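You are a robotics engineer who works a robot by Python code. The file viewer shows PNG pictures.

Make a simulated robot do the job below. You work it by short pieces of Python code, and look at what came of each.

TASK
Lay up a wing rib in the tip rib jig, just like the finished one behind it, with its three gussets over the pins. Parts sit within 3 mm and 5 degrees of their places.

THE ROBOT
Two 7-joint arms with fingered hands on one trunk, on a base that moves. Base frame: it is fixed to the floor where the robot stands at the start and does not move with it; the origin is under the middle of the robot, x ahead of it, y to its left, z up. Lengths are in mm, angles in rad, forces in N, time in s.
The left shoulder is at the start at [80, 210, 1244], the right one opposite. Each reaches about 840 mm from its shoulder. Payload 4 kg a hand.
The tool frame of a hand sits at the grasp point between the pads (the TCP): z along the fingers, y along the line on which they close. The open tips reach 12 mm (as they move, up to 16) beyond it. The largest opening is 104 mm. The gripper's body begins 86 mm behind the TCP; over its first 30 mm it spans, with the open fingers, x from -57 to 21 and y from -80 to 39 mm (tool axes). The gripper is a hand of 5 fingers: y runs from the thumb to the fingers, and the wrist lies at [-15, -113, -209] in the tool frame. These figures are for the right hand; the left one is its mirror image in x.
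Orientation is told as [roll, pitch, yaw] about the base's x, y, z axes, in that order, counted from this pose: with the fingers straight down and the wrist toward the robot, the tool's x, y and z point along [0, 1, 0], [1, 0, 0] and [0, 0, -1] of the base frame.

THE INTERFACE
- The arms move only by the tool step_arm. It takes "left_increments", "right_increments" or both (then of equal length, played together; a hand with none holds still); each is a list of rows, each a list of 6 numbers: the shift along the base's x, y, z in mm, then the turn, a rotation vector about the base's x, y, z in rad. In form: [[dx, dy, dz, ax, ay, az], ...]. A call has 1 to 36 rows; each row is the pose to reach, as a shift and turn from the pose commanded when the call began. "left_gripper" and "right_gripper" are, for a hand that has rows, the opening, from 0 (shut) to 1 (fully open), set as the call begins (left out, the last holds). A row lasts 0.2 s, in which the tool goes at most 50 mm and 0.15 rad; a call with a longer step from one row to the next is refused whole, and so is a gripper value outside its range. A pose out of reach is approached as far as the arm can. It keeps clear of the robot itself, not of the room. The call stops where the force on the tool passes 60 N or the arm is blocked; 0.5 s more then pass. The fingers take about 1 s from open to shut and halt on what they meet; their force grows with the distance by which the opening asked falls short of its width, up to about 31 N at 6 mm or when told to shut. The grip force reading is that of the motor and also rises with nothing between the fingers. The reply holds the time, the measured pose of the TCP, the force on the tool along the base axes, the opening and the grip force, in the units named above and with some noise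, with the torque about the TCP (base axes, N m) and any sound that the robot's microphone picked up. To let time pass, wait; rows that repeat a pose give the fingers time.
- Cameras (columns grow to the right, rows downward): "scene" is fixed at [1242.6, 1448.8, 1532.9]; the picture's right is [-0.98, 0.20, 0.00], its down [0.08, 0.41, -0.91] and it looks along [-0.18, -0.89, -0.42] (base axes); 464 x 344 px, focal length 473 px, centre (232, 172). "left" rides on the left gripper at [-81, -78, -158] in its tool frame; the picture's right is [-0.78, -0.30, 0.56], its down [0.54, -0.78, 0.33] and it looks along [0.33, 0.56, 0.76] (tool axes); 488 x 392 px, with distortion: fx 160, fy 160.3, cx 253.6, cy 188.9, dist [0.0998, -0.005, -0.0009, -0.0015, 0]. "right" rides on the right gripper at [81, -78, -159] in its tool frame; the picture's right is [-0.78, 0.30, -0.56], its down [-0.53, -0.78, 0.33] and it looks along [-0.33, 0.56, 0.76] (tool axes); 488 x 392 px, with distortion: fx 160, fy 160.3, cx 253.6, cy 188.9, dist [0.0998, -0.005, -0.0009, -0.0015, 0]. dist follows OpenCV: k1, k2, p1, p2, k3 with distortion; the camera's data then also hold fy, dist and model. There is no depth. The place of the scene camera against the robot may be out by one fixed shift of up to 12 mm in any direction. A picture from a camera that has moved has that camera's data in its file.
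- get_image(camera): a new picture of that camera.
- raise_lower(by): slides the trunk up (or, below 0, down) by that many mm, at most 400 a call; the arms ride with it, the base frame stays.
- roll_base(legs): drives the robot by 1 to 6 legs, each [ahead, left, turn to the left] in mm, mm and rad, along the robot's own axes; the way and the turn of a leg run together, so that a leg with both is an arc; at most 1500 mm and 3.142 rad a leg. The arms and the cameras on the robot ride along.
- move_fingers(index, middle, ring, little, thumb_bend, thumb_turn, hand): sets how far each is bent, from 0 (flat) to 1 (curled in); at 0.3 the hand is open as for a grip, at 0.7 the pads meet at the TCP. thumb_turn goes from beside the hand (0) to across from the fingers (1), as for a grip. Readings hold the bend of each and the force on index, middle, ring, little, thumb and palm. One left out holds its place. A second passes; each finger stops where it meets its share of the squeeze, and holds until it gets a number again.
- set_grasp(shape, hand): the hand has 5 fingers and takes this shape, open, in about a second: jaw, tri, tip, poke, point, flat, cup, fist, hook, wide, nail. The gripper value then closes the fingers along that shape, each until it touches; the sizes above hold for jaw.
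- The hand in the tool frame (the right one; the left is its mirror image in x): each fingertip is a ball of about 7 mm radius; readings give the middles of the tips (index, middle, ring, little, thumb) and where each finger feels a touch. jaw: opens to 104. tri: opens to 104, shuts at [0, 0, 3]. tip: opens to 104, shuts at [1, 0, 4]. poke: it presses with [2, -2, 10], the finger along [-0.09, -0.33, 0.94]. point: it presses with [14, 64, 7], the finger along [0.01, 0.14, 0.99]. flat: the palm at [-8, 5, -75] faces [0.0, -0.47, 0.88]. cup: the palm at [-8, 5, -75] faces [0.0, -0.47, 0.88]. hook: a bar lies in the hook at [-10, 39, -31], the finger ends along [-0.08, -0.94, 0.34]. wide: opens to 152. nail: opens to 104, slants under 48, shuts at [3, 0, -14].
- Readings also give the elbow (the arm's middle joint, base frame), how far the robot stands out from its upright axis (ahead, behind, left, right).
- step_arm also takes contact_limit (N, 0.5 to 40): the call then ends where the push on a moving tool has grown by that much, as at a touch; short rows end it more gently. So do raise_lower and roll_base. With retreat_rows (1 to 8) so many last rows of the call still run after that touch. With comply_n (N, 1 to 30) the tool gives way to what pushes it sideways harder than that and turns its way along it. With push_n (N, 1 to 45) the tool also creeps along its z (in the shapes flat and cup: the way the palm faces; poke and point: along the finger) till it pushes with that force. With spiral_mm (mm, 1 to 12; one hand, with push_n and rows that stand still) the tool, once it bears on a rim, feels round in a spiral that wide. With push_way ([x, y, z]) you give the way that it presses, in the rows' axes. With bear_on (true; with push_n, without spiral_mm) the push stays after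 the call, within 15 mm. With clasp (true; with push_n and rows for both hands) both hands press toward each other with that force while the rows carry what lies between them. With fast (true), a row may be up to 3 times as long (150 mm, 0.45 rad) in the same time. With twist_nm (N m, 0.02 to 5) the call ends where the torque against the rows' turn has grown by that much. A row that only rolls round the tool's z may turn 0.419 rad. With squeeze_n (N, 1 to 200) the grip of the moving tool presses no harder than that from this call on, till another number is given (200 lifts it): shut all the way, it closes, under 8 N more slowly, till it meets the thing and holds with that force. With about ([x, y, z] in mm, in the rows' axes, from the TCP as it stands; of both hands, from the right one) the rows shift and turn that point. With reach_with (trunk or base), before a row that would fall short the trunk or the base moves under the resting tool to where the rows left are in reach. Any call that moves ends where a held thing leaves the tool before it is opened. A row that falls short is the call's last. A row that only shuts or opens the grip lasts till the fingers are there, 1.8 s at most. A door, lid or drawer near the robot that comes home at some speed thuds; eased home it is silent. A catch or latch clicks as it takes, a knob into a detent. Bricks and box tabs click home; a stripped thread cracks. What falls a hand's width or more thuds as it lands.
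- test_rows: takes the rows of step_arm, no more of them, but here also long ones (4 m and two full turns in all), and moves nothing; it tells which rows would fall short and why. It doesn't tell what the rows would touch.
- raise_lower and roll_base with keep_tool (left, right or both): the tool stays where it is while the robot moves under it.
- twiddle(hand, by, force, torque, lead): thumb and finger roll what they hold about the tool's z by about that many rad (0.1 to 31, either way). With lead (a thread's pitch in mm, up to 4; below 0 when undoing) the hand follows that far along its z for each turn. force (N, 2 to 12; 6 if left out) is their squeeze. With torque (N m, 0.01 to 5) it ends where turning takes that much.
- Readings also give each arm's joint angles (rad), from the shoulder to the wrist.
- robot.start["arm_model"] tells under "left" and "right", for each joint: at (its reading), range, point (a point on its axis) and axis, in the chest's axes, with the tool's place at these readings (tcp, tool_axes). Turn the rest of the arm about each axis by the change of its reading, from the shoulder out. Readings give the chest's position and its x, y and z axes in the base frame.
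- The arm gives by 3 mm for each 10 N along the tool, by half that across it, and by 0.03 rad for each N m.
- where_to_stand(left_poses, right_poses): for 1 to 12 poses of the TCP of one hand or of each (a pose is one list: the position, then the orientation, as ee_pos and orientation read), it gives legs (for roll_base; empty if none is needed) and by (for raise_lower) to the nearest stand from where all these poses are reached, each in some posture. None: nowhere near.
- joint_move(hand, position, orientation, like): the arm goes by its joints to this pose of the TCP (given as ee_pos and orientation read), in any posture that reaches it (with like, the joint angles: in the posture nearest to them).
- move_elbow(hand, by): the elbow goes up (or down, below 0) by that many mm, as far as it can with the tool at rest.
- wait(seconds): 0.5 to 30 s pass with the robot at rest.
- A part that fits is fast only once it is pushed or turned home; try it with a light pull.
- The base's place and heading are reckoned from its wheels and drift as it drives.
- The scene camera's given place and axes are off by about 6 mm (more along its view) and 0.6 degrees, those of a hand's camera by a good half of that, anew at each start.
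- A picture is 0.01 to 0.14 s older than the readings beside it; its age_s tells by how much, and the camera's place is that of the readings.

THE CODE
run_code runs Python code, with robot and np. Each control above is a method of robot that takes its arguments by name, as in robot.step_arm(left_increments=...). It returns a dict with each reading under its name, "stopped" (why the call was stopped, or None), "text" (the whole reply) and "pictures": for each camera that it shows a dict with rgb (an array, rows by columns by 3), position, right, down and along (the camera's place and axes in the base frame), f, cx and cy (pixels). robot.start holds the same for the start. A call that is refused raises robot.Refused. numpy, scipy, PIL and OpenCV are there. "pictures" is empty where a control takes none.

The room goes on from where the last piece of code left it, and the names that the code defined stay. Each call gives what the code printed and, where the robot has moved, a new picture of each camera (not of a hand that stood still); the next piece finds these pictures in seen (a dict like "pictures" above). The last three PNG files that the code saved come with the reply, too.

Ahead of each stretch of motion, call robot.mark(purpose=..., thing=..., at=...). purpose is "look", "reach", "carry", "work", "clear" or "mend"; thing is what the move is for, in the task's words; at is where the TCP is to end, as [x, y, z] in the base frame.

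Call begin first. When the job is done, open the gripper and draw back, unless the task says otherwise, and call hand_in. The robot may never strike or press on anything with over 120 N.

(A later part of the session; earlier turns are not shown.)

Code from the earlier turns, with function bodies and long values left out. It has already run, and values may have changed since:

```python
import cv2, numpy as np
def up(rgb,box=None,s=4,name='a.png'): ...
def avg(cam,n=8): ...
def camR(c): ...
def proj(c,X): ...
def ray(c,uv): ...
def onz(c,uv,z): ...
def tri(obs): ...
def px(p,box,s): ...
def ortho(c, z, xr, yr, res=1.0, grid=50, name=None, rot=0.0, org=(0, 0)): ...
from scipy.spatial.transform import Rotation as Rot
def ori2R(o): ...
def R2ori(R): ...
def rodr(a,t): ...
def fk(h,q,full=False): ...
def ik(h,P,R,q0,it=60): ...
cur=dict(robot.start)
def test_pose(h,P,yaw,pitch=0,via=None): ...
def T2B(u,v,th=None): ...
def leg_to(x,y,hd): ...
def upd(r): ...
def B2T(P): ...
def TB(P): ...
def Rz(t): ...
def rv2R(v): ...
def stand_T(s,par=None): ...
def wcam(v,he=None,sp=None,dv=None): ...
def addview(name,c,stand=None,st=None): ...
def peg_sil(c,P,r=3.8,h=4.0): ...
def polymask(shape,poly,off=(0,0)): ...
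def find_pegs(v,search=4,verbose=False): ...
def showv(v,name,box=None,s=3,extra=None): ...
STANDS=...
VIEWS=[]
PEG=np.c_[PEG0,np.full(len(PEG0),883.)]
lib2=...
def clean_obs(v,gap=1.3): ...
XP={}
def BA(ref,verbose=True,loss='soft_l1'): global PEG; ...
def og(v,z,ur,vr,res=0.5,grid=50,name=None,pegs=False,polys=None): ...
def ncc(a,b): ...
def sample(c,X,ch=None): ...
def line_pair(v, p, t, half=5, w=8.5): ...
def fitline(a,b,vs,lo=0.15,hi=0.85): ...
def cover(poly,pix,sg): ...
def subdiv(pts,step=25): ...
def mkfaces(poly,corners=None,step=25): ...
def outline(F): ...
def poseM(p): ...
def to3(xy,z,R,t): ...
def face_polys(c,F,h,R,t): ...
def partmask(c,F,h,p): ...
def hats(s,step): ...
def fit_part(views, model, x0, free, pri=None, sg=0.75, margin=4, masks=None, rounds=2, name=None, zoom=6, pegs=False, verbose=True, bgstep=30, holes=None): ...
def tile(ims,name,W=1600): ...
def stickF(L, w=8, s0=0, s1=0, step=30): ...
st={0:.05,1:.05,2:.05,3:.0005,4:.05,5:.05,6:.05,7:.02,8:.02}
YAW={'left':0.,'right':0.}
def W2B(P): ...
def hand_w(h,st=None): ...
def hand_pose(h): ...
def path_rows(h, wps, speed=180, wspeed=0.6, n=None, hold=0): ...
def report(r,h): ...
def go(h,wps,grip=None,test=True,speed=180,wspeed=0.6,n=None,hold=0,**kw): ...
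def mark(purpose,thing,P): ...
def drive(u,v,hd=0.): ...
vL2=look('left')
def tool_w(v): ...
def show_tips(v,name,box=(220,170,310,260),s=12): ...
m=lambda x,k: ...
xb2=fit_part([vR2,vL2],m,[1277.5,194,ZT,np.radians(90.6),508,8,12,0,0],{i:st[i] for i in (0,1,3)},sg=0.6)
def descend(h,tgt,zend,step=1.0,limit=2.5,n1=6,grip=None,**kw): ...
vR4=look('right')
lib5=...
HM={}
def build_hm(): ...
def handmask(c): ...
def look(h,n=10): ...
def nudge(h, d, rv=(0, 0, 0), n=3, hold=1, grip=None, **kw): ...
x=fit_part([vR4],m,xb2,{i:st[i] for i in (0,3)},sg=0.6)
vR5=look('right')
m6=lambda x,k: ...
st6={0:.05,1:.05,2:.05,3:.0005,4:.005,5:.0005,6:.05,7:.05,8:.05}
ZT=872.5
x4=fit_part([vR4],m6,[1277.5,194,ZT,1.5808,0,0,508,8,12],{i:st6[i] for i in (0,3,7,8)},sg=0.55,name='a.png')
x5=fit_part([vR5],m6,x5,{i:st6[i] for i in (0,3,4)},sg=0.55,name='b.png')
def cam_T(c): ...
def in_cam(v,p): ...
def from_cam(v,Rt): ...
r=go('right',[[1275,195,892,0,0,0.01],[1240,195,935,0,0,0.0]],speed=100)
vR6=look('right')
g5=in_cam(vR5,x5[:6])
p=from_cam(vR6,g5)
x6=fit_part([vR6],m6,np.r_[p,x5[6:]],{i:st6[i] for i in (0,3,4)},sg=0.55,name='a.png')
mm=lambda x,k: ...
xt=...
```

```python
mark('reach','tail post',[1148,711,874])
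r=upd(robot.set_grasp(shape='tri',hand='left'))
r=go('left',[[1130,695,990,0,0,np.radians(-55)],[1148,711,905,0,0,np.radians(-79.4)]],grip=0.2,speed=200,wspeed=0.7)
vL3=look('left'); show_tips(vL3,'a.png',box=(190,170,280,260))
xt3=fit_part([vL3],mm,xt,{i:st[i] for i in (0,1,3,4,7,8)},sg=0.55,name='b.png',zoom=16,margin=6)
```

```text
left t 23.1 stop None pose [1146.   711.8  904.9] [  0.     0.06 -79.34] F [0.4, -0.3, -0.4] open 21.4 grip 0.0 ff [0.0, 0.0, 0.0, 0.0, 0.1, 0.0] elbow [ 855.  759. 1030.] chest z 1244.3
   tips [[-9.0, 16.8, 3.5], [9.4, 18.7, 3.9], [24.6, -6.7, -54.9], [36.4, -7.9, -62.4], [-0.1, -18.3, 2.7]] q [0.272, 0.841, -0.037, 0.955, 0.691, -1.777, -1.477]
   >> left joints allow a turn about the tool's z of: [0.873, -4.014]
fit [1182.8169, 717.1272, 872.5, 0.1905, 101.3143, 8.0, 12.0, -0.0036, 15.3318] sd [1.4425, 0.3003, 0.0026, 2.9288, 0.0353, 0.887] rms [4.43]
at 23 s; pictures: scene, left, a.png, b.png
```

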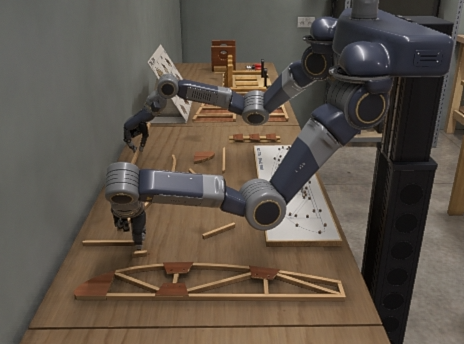

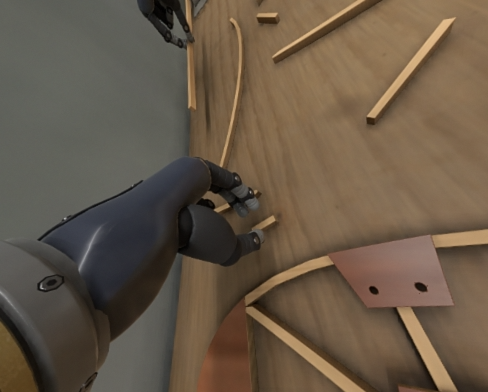

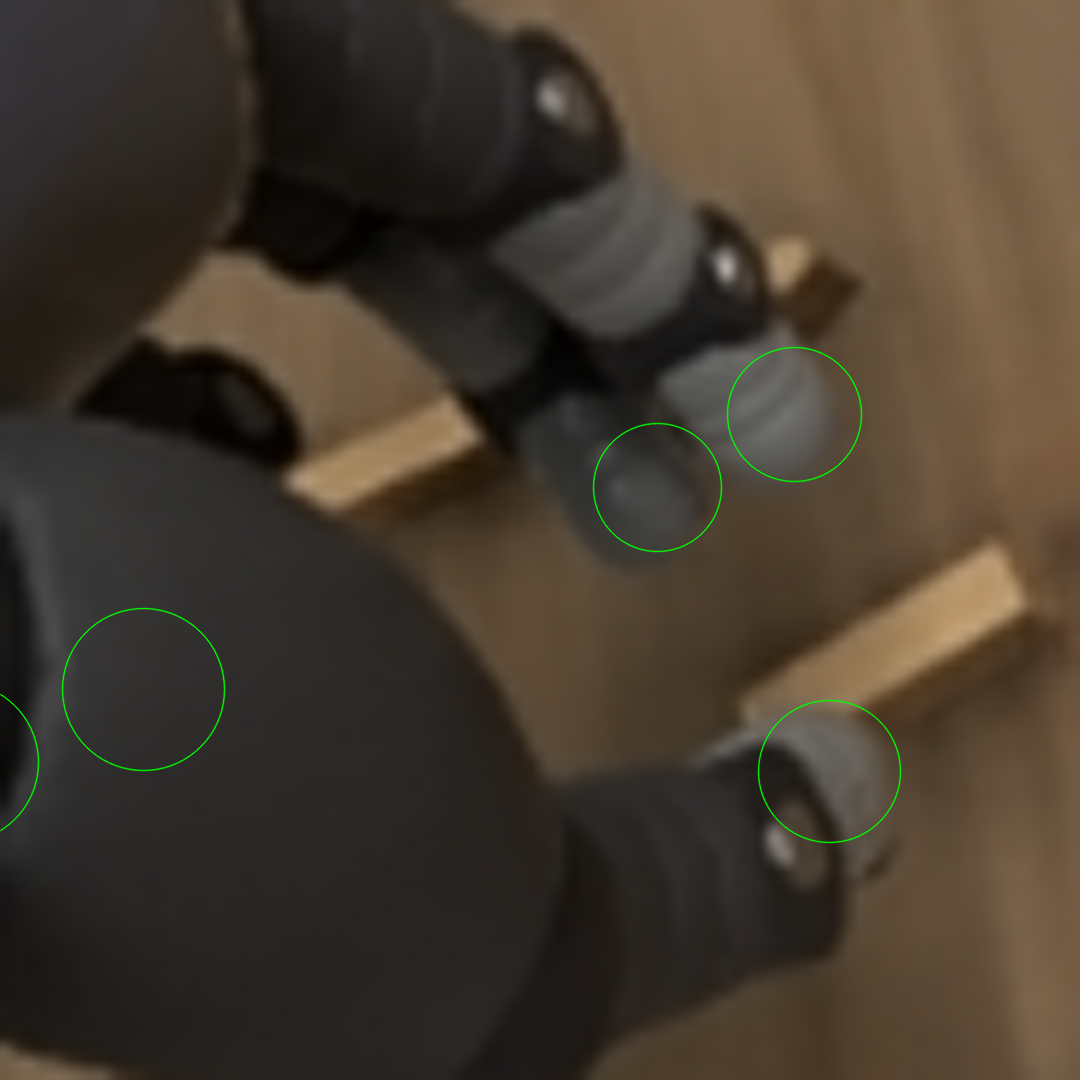

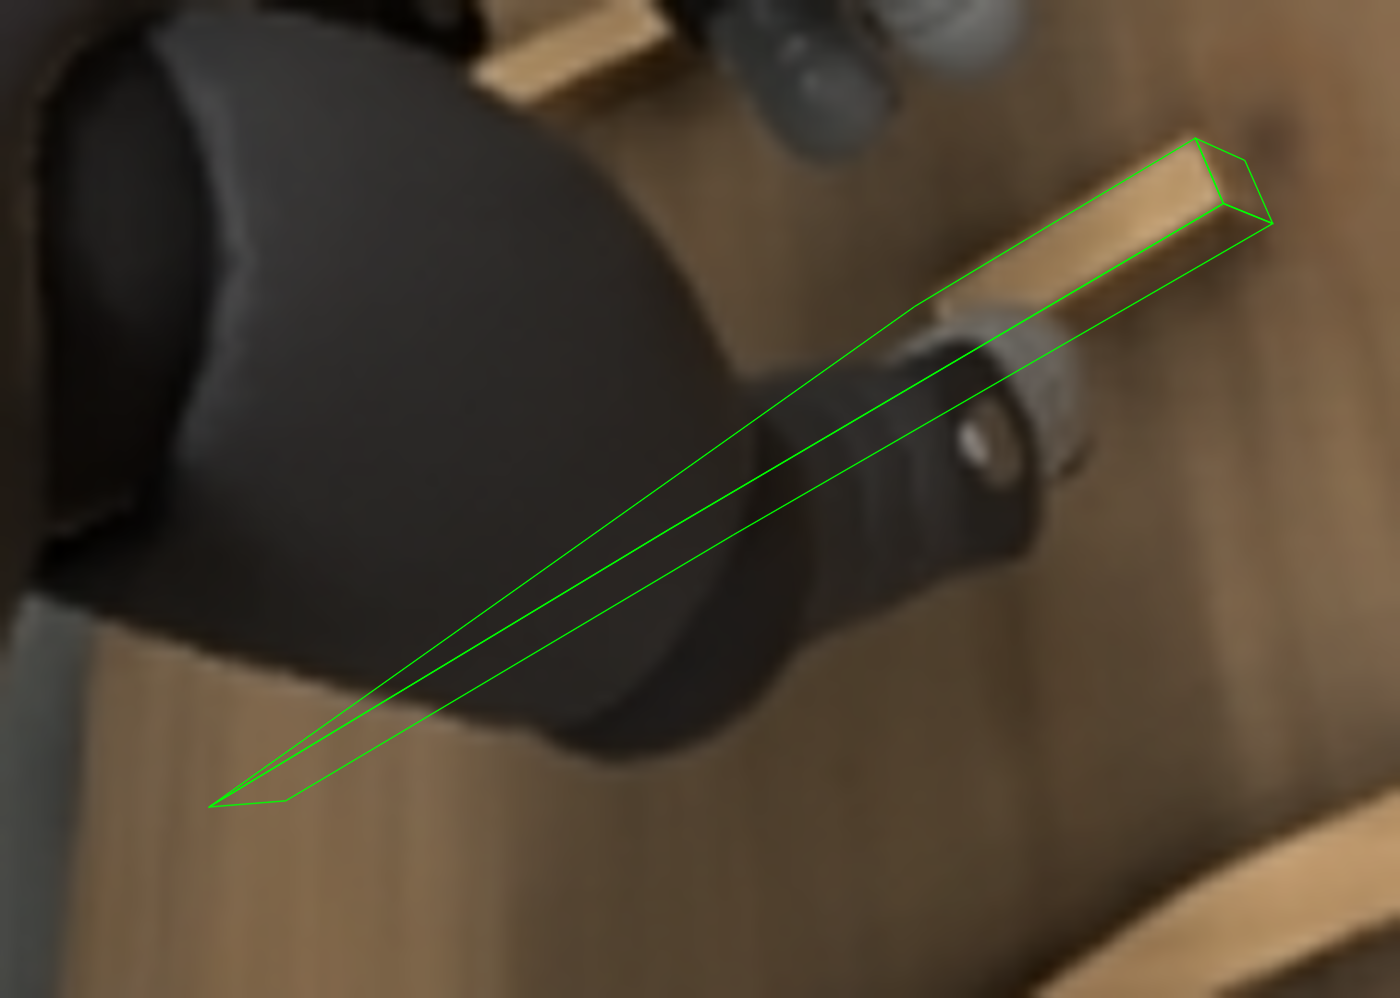

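```python
xt3=fit_part([vL3],mm,[1148,712,ZT,0.19,36.4,8,12,0,0],{i:st[i] for i in (0,1,3)},sg=0.55,margin=6)
r=descend('left',[xt3[0]-0.5,xt3[1],877,0,0,xt3[3]-np.pi/2],866,n1=4)
vL4=look('left'); show_tips(vL4,'a.png',box=(190,170,280,260))
xt4=fit_part([vL4],mm,xt3,{i:st[i] for i in (0,1,3,4,7,8)},sg=0.55,name='b.png',zoom=16,pri={4:(36.4,1),8:(0,.5)})
print(tool_w(vL4)[0])
```

```text
fit [1150.9521, 710.9937, 872.5, 0.192, 36.4, 8.0, 12.0, 0.0, 0.0] sd [0.0884, 0.0485, 0.0042] rms [5.43]
left t 26.3 stop stopped in row 12 (left hand): the force on the tool changed by as much as was asked; the commanded pose now lies on the row's line, as far along as the tool got pose [1152.   711.6  873.5] [ -0.11   0.06 -79.34] F [-0.1, -1.1, -0.3] open 21.5 grip 0.1 ff [0.0, 0.0, 0.0, 0.0, 0.0, 0.0] elbow [ 856.  760. 1027.] chest z 1244.3
   tips [[-9.0, 16.8, 3.5], [9.4, 18.7, 3.9], [24.6, -6.7, -54.9], [36.4, -7.9, -62.4], [-0.1, -18.3, 2.7]] q [0.269, 0.833, -0.042, 0.86, 0.682, -1.695, -1.538]
   >> left joints allow a turn about the tool's z of: [0.698, -3.665]
   >> stopped in row 12 (left hand): the force on the tool changed by as much as was asked; the commanded pose now lies on the row's line, as far along as the tool got
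fit [1148.7002, 711.9638, 872.5, 0.1892, 28.9652, 8.0, 12.0, -0.0722, 0.4861] sd [0.0797, 0.0352, 0.0037, 0.1542, 0.0334, 0.053] rms [6.93]
[1151.9537  711.6392  873.5   ]
at 26 s; pictures: scene, left, a.png, b.png
```

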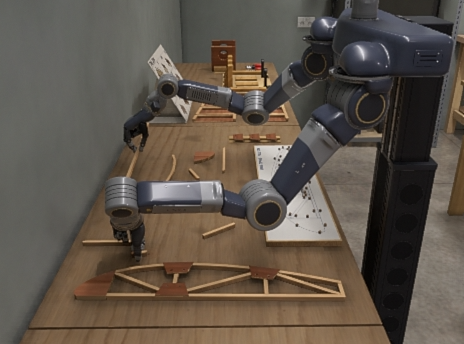

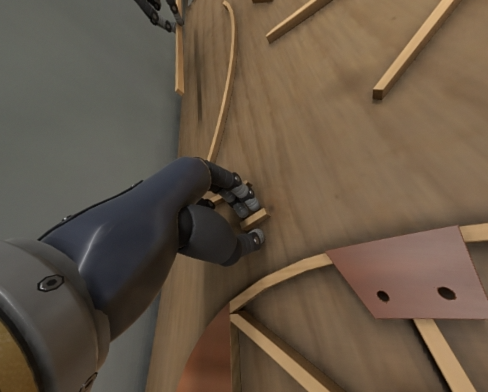

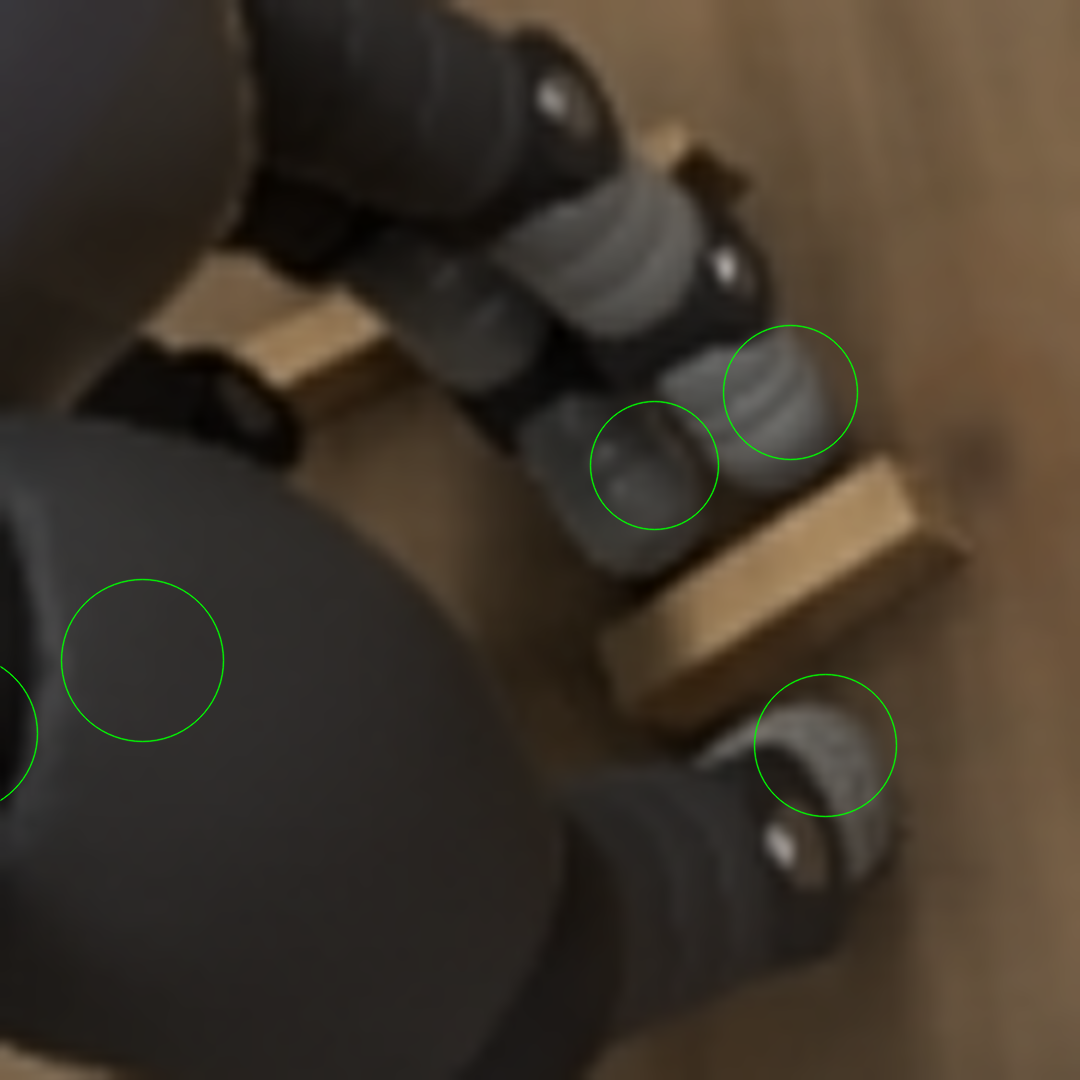

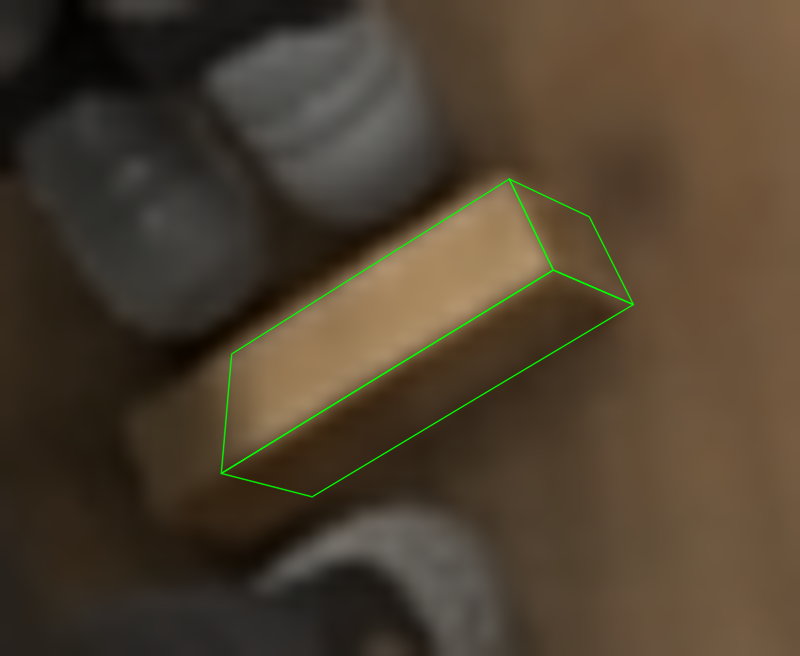

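```python
p=robot.get_image(camera='right')['pictures']['right']
print(vR6['cam']['position'],vR6['cam']['along'],vR6['cam']['right'],vR6['tcp'],vR6['ori'])
print(p['position'],p['along'],p['right'],cur['right_ee_pos'],cur['right_orientation'])
def gam(im,g=0.5): return (255*(im/255.)**g).astype(np.uint8)
ims=[]
for v in (vL2,vL3,vL4):
    c=wcam(v); ims.append(gam(ortho(c,ZT,(-30,30),(-20,20),0.08,0,rot=0.19,org=(1150,711.5)),0.6))
tile(ims,'a.png')
```

```text
[1195.7   37.  1093.3] [ 0.4754 -0.4441 -0.7595] [ 0.1307 -0.818   0.5602] [1255.9  -56.8  935.1] [-0.005  0.    -0.209]
[1195.7   37.1 1093.7] [ 0.4749 -0.4438 -0.76  ] [ 0.1314 -0.8181  0.5598] [1255.8, -56.7, 935.3] [-0.005, 0.0, -0.207]
at 26 s; pictures: a.png
```

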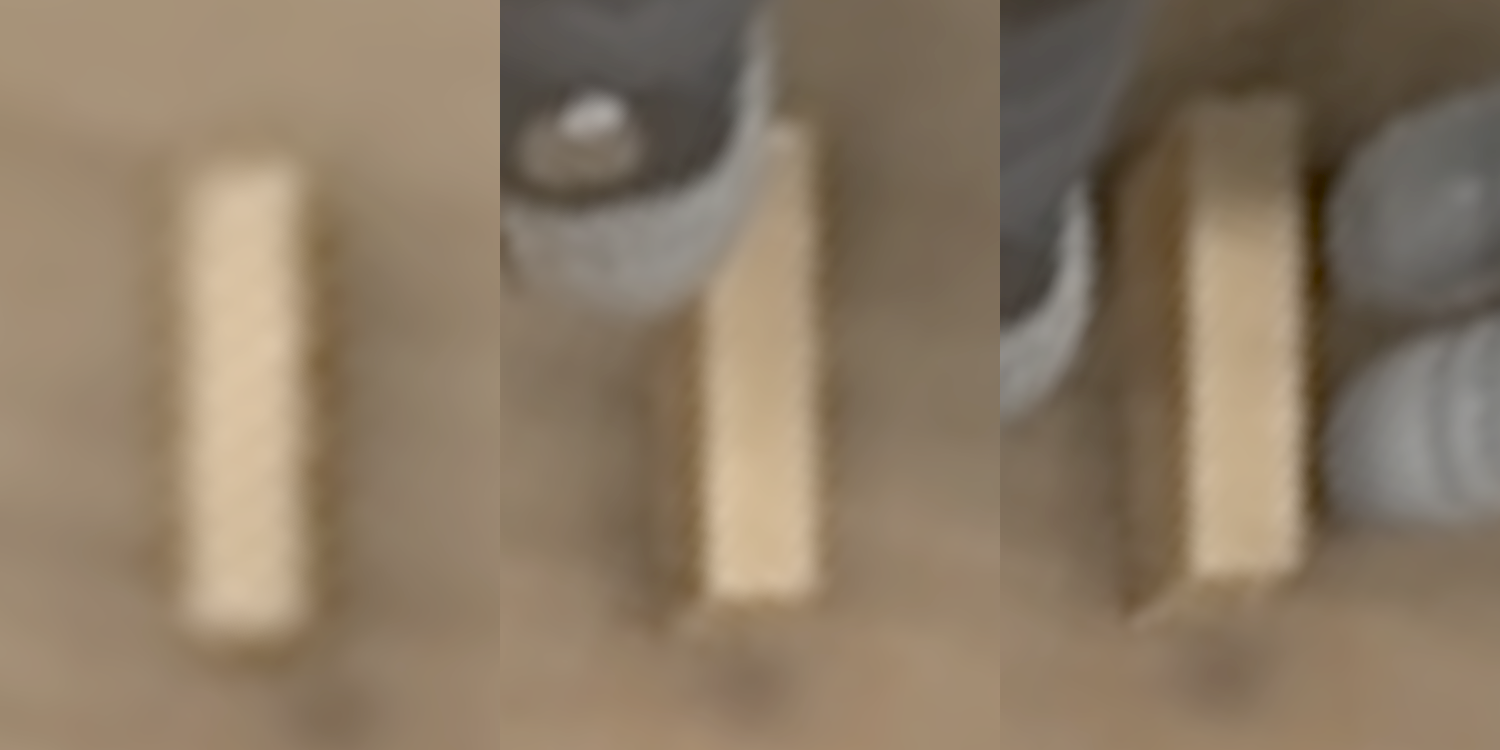

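```python
r=nudge('left',[-1.5,0,2],n=1,hold=5,grip=0,squeeze_n=9); print(r.get('left_touch'))
vL5=look('left'); show_tips(vL5,'a.png',box=(190,170,280,260))
```

```text
left t 27.9 stop None pose [1149.4  713.   873.5] [  0.     0.06 -79.34] F [0.2, 0.4, 0.5] open 4.2 grip 9.3 ff [4.3, 4.1, 0.0, 0.0, 8.5, 0.0] elbow [ 854.  761. 1025.] chest z 1244.3
   tips [[-8.9, 7.9, 4.3], [9.2, 7.2, 3.9], [25.1, -6.9, -59.7], [36.4, -8.1, -66.0], [-0.3, -9.7, 2.8]] q [0.272, 0.824, -0.04, 0.88, 0.684, -1.705, -1.532]
   >> left joints allow a turn about the tool's z of: [0.698, -3.84]
[[-8.3, 3.2, 3.5], [8.9, 3.0, 4.5], None, None, [0.4, -4.8, 3.5]]
at 28 s; pictures: scene, left, a.png
```

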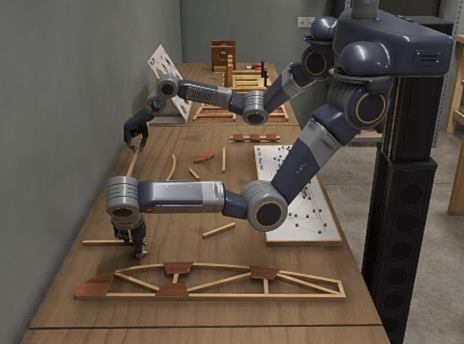

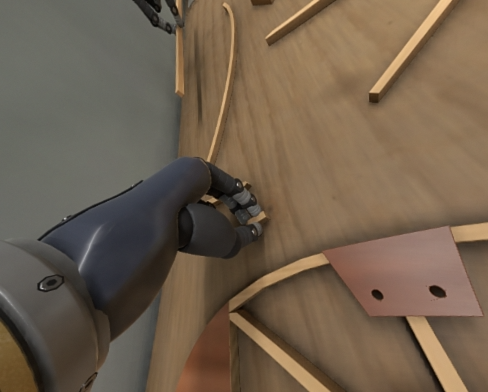

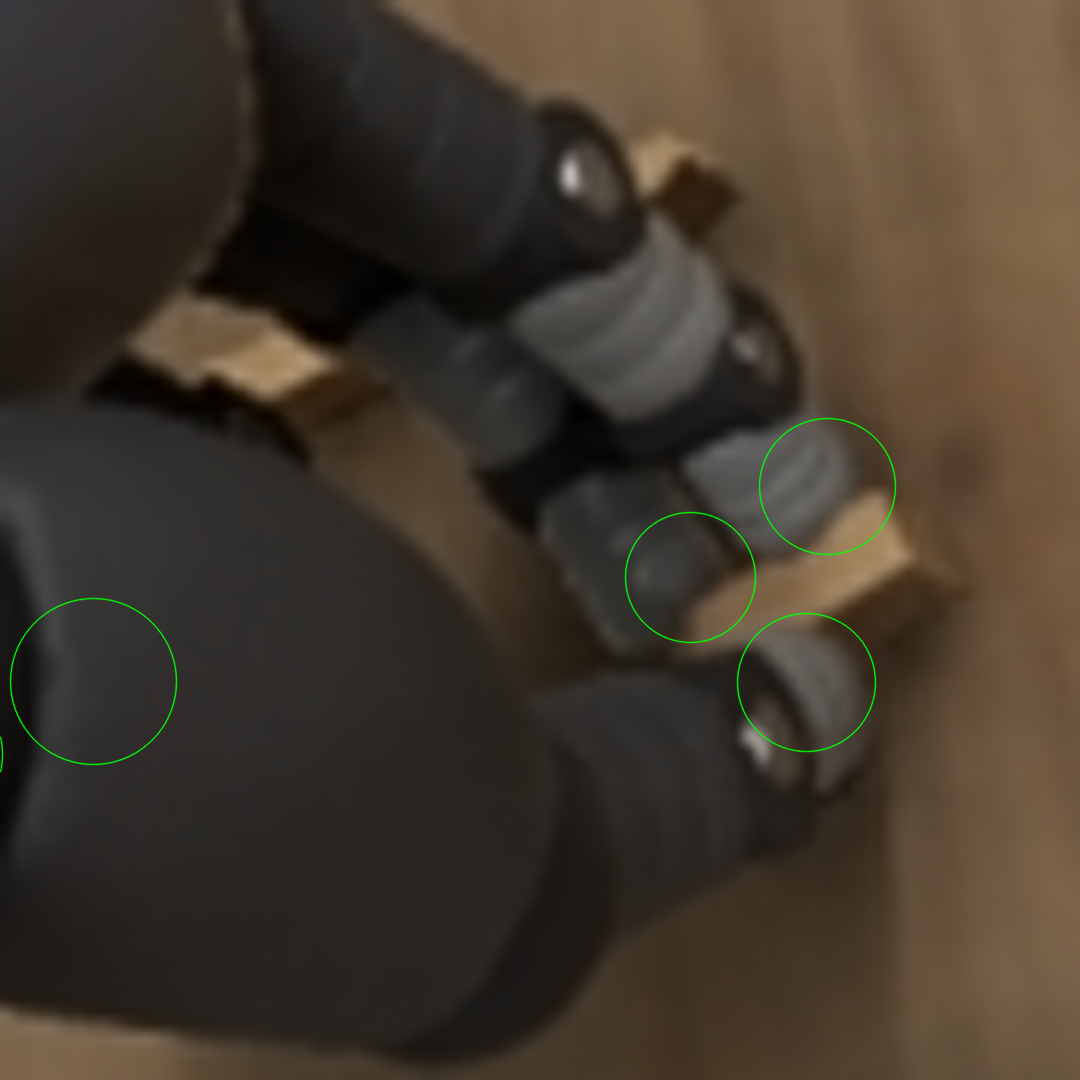

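```python
xt5=fit_part([vL5],mm,[1151.5,712,ZT,0.19,37.5,8,12,0,0],{i:st[i] for i in (0,1,3)},sg=0.55,name='a.png',zoom=16)
gT=in_cam(vL5,xt5[:4]); print(tool_w(vL5)[0])
def go2(wl,wr,speed=180,wspeed=0.6,gl=None,gr=None,**kw):
    n=max(len(path_rows('left',wl,speed,wspeed)[0]),len(path_rows('right',wr,speed,wspeed)[0]))
    a,ea=path_rows('left',wl,speed,wspeed,n); b,eb=path_rows('right',wr,speed,wspeed,n); assert len(a)==len(b)<=36
    t=robot.test_rows(left_increments=a,right_increments=b)['text']
    if not t.startswith('every'): print('NOT MOVED:',t); return None
    if gl is not None: kw['left_gripper']=gl
    if gr is not None: kw['right_gripper']=gr
    r=upd(robot.step_arm(left_increments=a,right_increments=b,**kw)); YAW['left']=ea[5]; YAW['right']=eb[5]
    report(r,'left'); report(r,'right'); return r
mark('carry','tail post',[780,640,1000])
r=go2([[1147,714,900,0,0,np.radians(-79.4)],[1070,780,1000,0,0,np.radians(-80)]],[[1130,330,945,0,0,np.radians(-2.8)]],speed=160)
mark('carry','bottom cap strip',[686,308,892])
r=drive(420,320)
print(hand_pose('left'),hand_pose('right'),cur['left_elbow'],cur['right_elbow'])
```

```text
fit [1155.8232, 710.9693, 872.5, 0.2759, 37.5, 8.0, 12.0, 0.0, 0.0] sd [0.18, 0.1889, 0.0135] rms [8.47]
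[1149.437   712.9607  873.5   ]
left t 30.4 stop None pose [1071.9  778.6 1000.5] [ -0.29  -0.29 -79.92] F [-0.3, 0.6, 0.6] open 3.0 grip 9.5 ff [4.3, 4.3, 0.0, 0.1, 8.8, 0.0] elbow [ 818.  849. 1040.] chest z 1244.4
   tips [[-8.9, 7.9, 4.3], [9.2, 7.2, 3.9], [24.6, -5.3, -64.9], [37.2, -6.1, -70.2], [0.7, -10.1, 2.8]] q [0.679, 0.883, -0.403, 1.304, 1.1, -2.019, -1.246]
   >> left joints allow a turn about the tool's z of: [1.92, -4.887]
   >> right joints allow a turn about the tool's z of: [1.047, -2.793]
right t 30.4 stop None pose [1126.7  328.3  944.4] [ 0.23 -0.11 -2.74] F [-0.2, -0.4, -0.1] open 2.7 grip 12.2 ff [6.4, 4.8, 0.0, 0.1, 10.9, 0.0] elbow [ 795.  176. 1002.] chest z 1244.4
   tips [[8.7, 7.1, 4.2], [-9.1, 7.8, 3.9], [-25.3, -4.2, -65.1], [-37.3, -5.2, -70.4], [0.1, -10.1, 2.4]] q [0.562, 0.668, -0.925, 1.684, 0.251, -1.487, 0.52]
   >> left joints allow a turn about the tool's z of: [1.92, -4.887]
   >> right joints allow a turn about the tool's z of: [1.047, -2.793]
drive None at [422.  319.8   0. ] 0.017199999999999993
[ 913.8955  611.5929 1000.1      -0.003    -0.003    -1.3768] [977.4573 162.6107 943.6      0.      -0.001   -0.0318] [782.2, 527.5, 1038.6] [634.0, -125.6, 1003.2]
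at 33 s; pictures: scene, right, left, a.png
```

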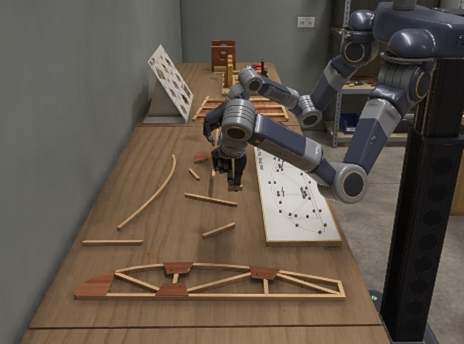

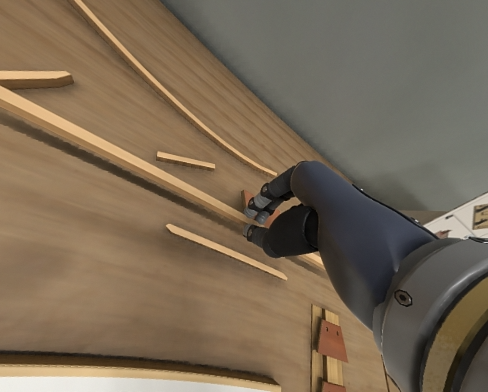

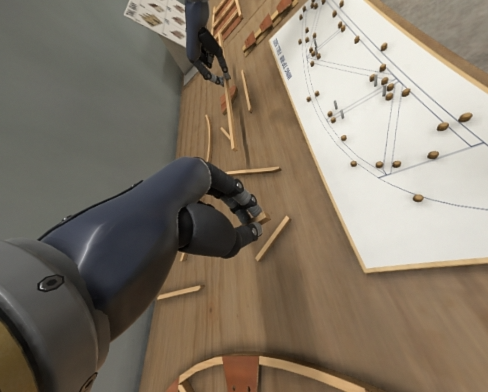

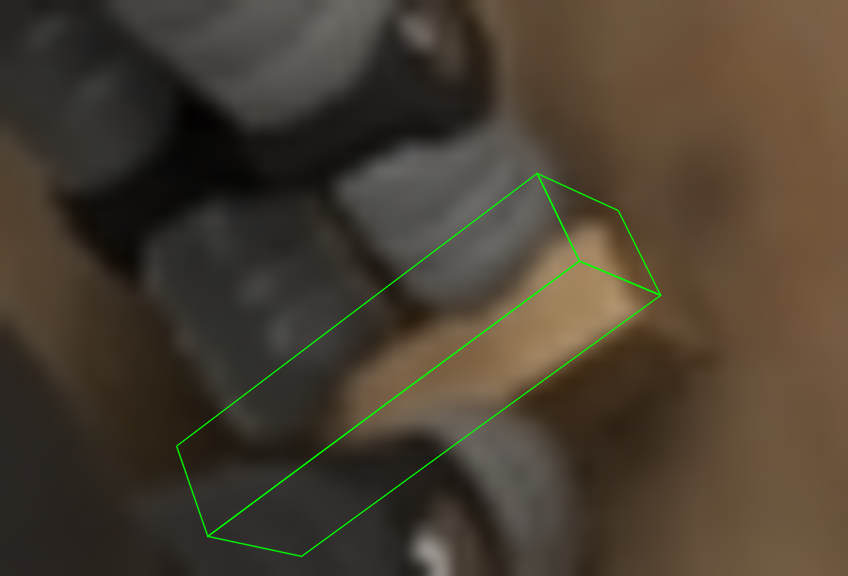

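```python
lib2b=lib2.replace("np.r_[[0.0013]*3,[0.5]*3]","np.r_[[0.003]*3,[0.9]*3]")
_xp=XP; exec(lib2b)
vL6=look('left'); vR7=look('right')
print(len(find_pegs(vL6,6))); showv(vL6,'a.png',(270,0,488,230),5);
```

```text
26
at 33 s; pictures: a.png
```

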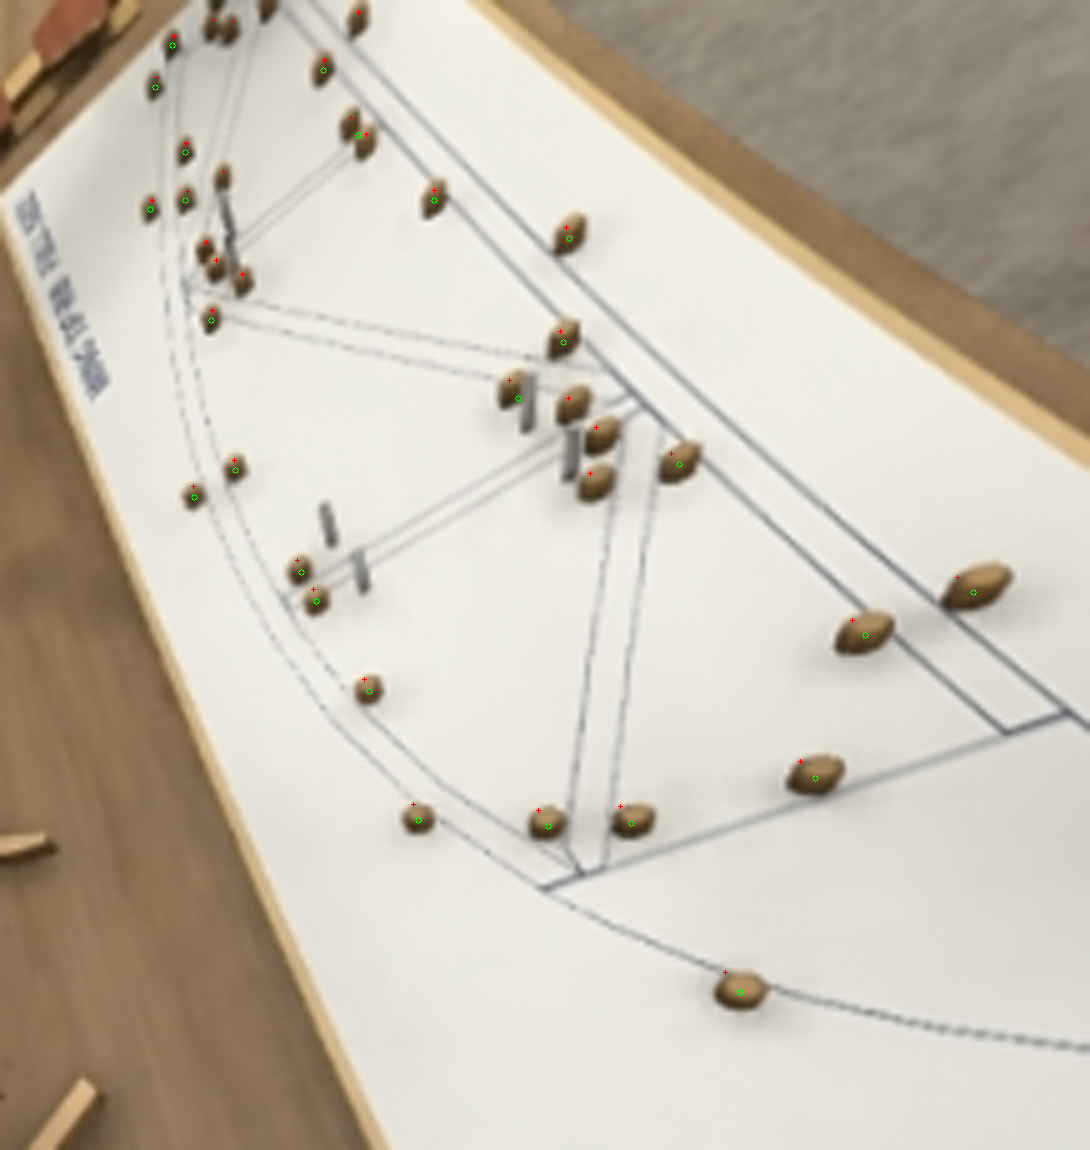

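```python
clean_obs(vL6); BA(1,False); find_pegs(vL6,2); clean_obs(vL6); BA(1)
ZB=PEG[0,2]-2.6
g6=in_cam(vR6,x6[:6]); p=from_cam(vR7,g6); print(p)
x7=fit_part([vR7],m6,np.r_[p,508,8.1,11],{i:st6[i] for i in (0,3,4)},sg=0.55,name='a.png',margin=6)
print(hand_pose('right'))
```

```text
peg z 884.9 +-3.0
left rot mrad [-0.5 -3.8  1. ] t [ 3.4 -0.9  1.3] sd [2.9 2.4 3.2] [2.1 2.1 2.1]
right rot mrad [1.2 3.4 3.2] t [ 0.  -2.4 -2.6] sd [3.4 3.6 3.3] [2.3 2.2 2.2]
scene rot mrad [2.6 2.  8. ] t [ 3.7  3.  -2.7] sd [1.9 3.3 3.9] [5.2 4.  7. ]
stand 0 [0.0974 1.1811 0.0023] [2.0178 2.5181 0.0028]
stand 1 [ 0. -0. -0.] [0.01 0.01 0.  ]
stand 2 [ 0. -0. -0.] [15.   15.    0.02]
stand 3 [-1.7695 -4.6197 -0.0049] [3.0705 3.5646 0.0038]
0 scene 16 rms 0.07 max 0.17 [0. 0. 0.] [0. 0. 0.]
1 left 19 rms 0.07 max 0.16 [0.3 0.  0.6] [-0.1 -0.1  0. ]
2 right 20 rms 0.08 max 0.17 [-0.6  0.1 -0.9] [0.1 0.1 0.4]
3 left 21 rms 0.06 max 0.20 [ 0.7 -0.4 -0. ] [ 0.  -0.2 -0.1]
4 right 21 rms 0.07 max 0.16 [ 0.3 -0.7  0.1] [ 0.   0.1 -0.1]
14 left 21 rms 0.04 max 0.11 [-0.2 -0.5 -0. ] [-0.  -0.  -0.1]
[973.5977 152.9216 944.094    1.5813   0.1245   0.0048]
fit [973.7136, 152.9216, 944.094, 1.5703, 0.0544, 0.0048, 508.0, 8.1, 11.0] sd [0.0242, 0.0001, 0.0032] rms [6.51]
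[974.9185 155.2967 943.6      0.      -0.001   -0.0367]
at 33 s; pictures: a.png
```

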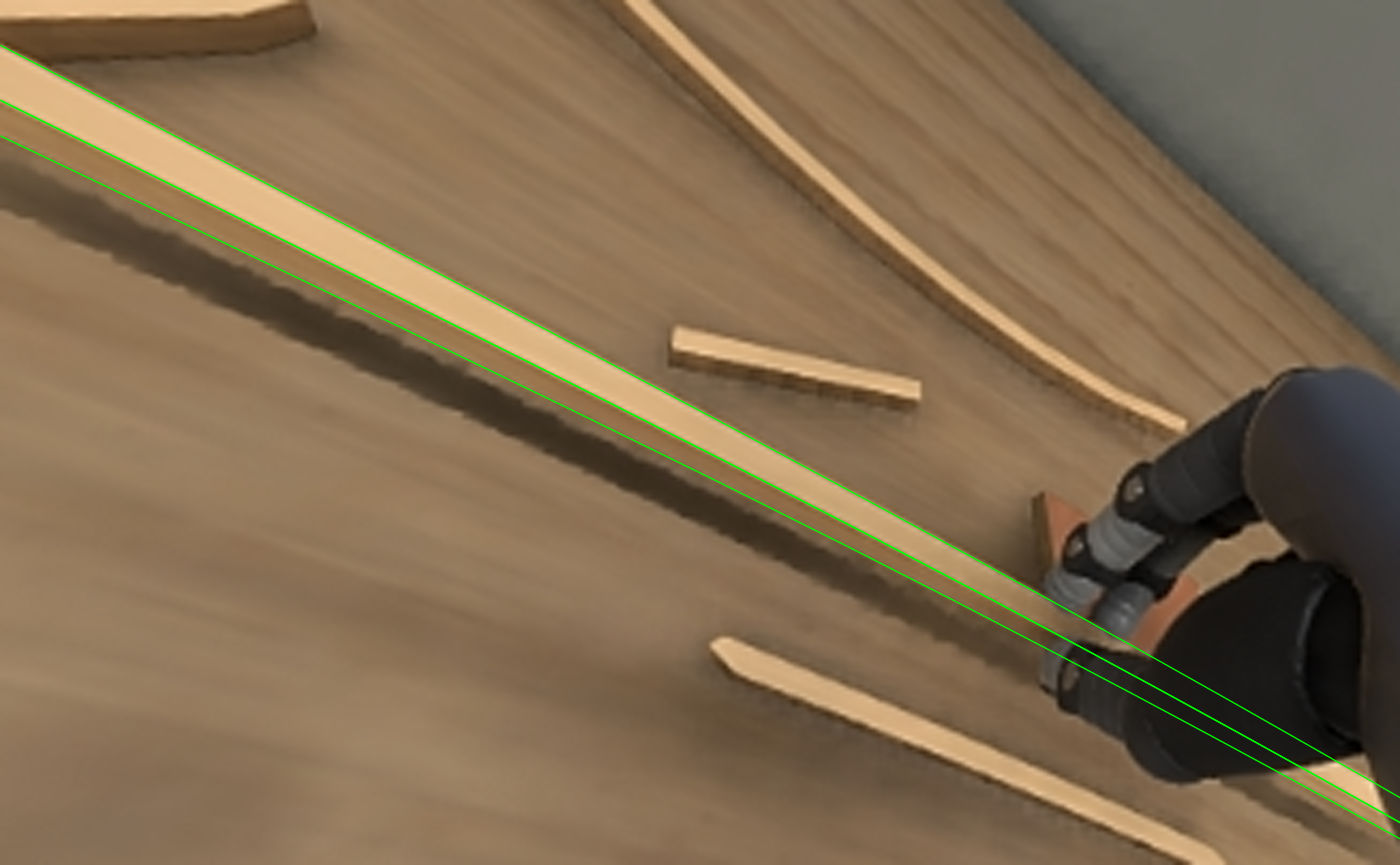

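```python
mark('carry','bottom cap strip',[687,311,894])
r=go2([[775,620,995,0,0,np.radians(-79)]],[[760,280,942,0,0,-0.035],[687,311,910,0,0,-0.034]],speed=170)
vL7=look('left'); vR8=look('right'); S8=look('scene')
print(len(find_pegs(vL7,5)),len(find_pegs(vR8,5)))
showv(vL7,'a.png',None,3); showv(vR8,'b.png',None,3);
```

```text
left t 36.4 stop None pose [774.7 619.2 994.9] [ -0.06  -0.17 -79.16] F [0.1, -1.0, 0.7] open 3.0 grip 9.3 ff [4.8, 3.7, 0.0, 0.1, 8.3, 0.0] elbow [ 533.  723. 1022.] chest z 1243.5
   tips [[-8.9, 7.9, 4.3], [9.2, 7.2, 3.9], [24.6, -5.3, -64.9], [36.9, -4.5, -70.1], [0.7, -10.1, 2.8]] q [1.321, 0.764, -0.911, 1.796, 1.456, -1.998, -1.112]
   >> left joints allow a turn about the tool's z of: [2.443, -2.094]
   >> right joints allow a turn about the tool's z of: [0.698, -5.061]
right t 36.4 stop None pose [686.6 311.  909.5] [-0.11 -0.06 -2.1 ] F [0.1, -0.4, -0.5] open 2.1 grip 12.2 ff [6.3, 4.9, 0.0, 0.0, 11.2, 0.1] elbow [541.  57. 949.] chest z 1243.5
   tips [[9.0, 7.5, 4.3], [-9.1, 7.8, 3.9], [-25.3, -4.2, -65.1], [-37.3, -5.2, -70.4], [0.1, -10.1, 2.4]] q [0.654, 0.185, -1.969, 2.178, -0.497, -1.925, 1.161]
   >> left joints allow a turn about the tool's z of: [2.443, -2.094]
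   >> right joints allow a turn about the tool's z of: [0.698, -5.061]
21 3
at 36 s; pictures: scene, right, left, a.png, b.png
```

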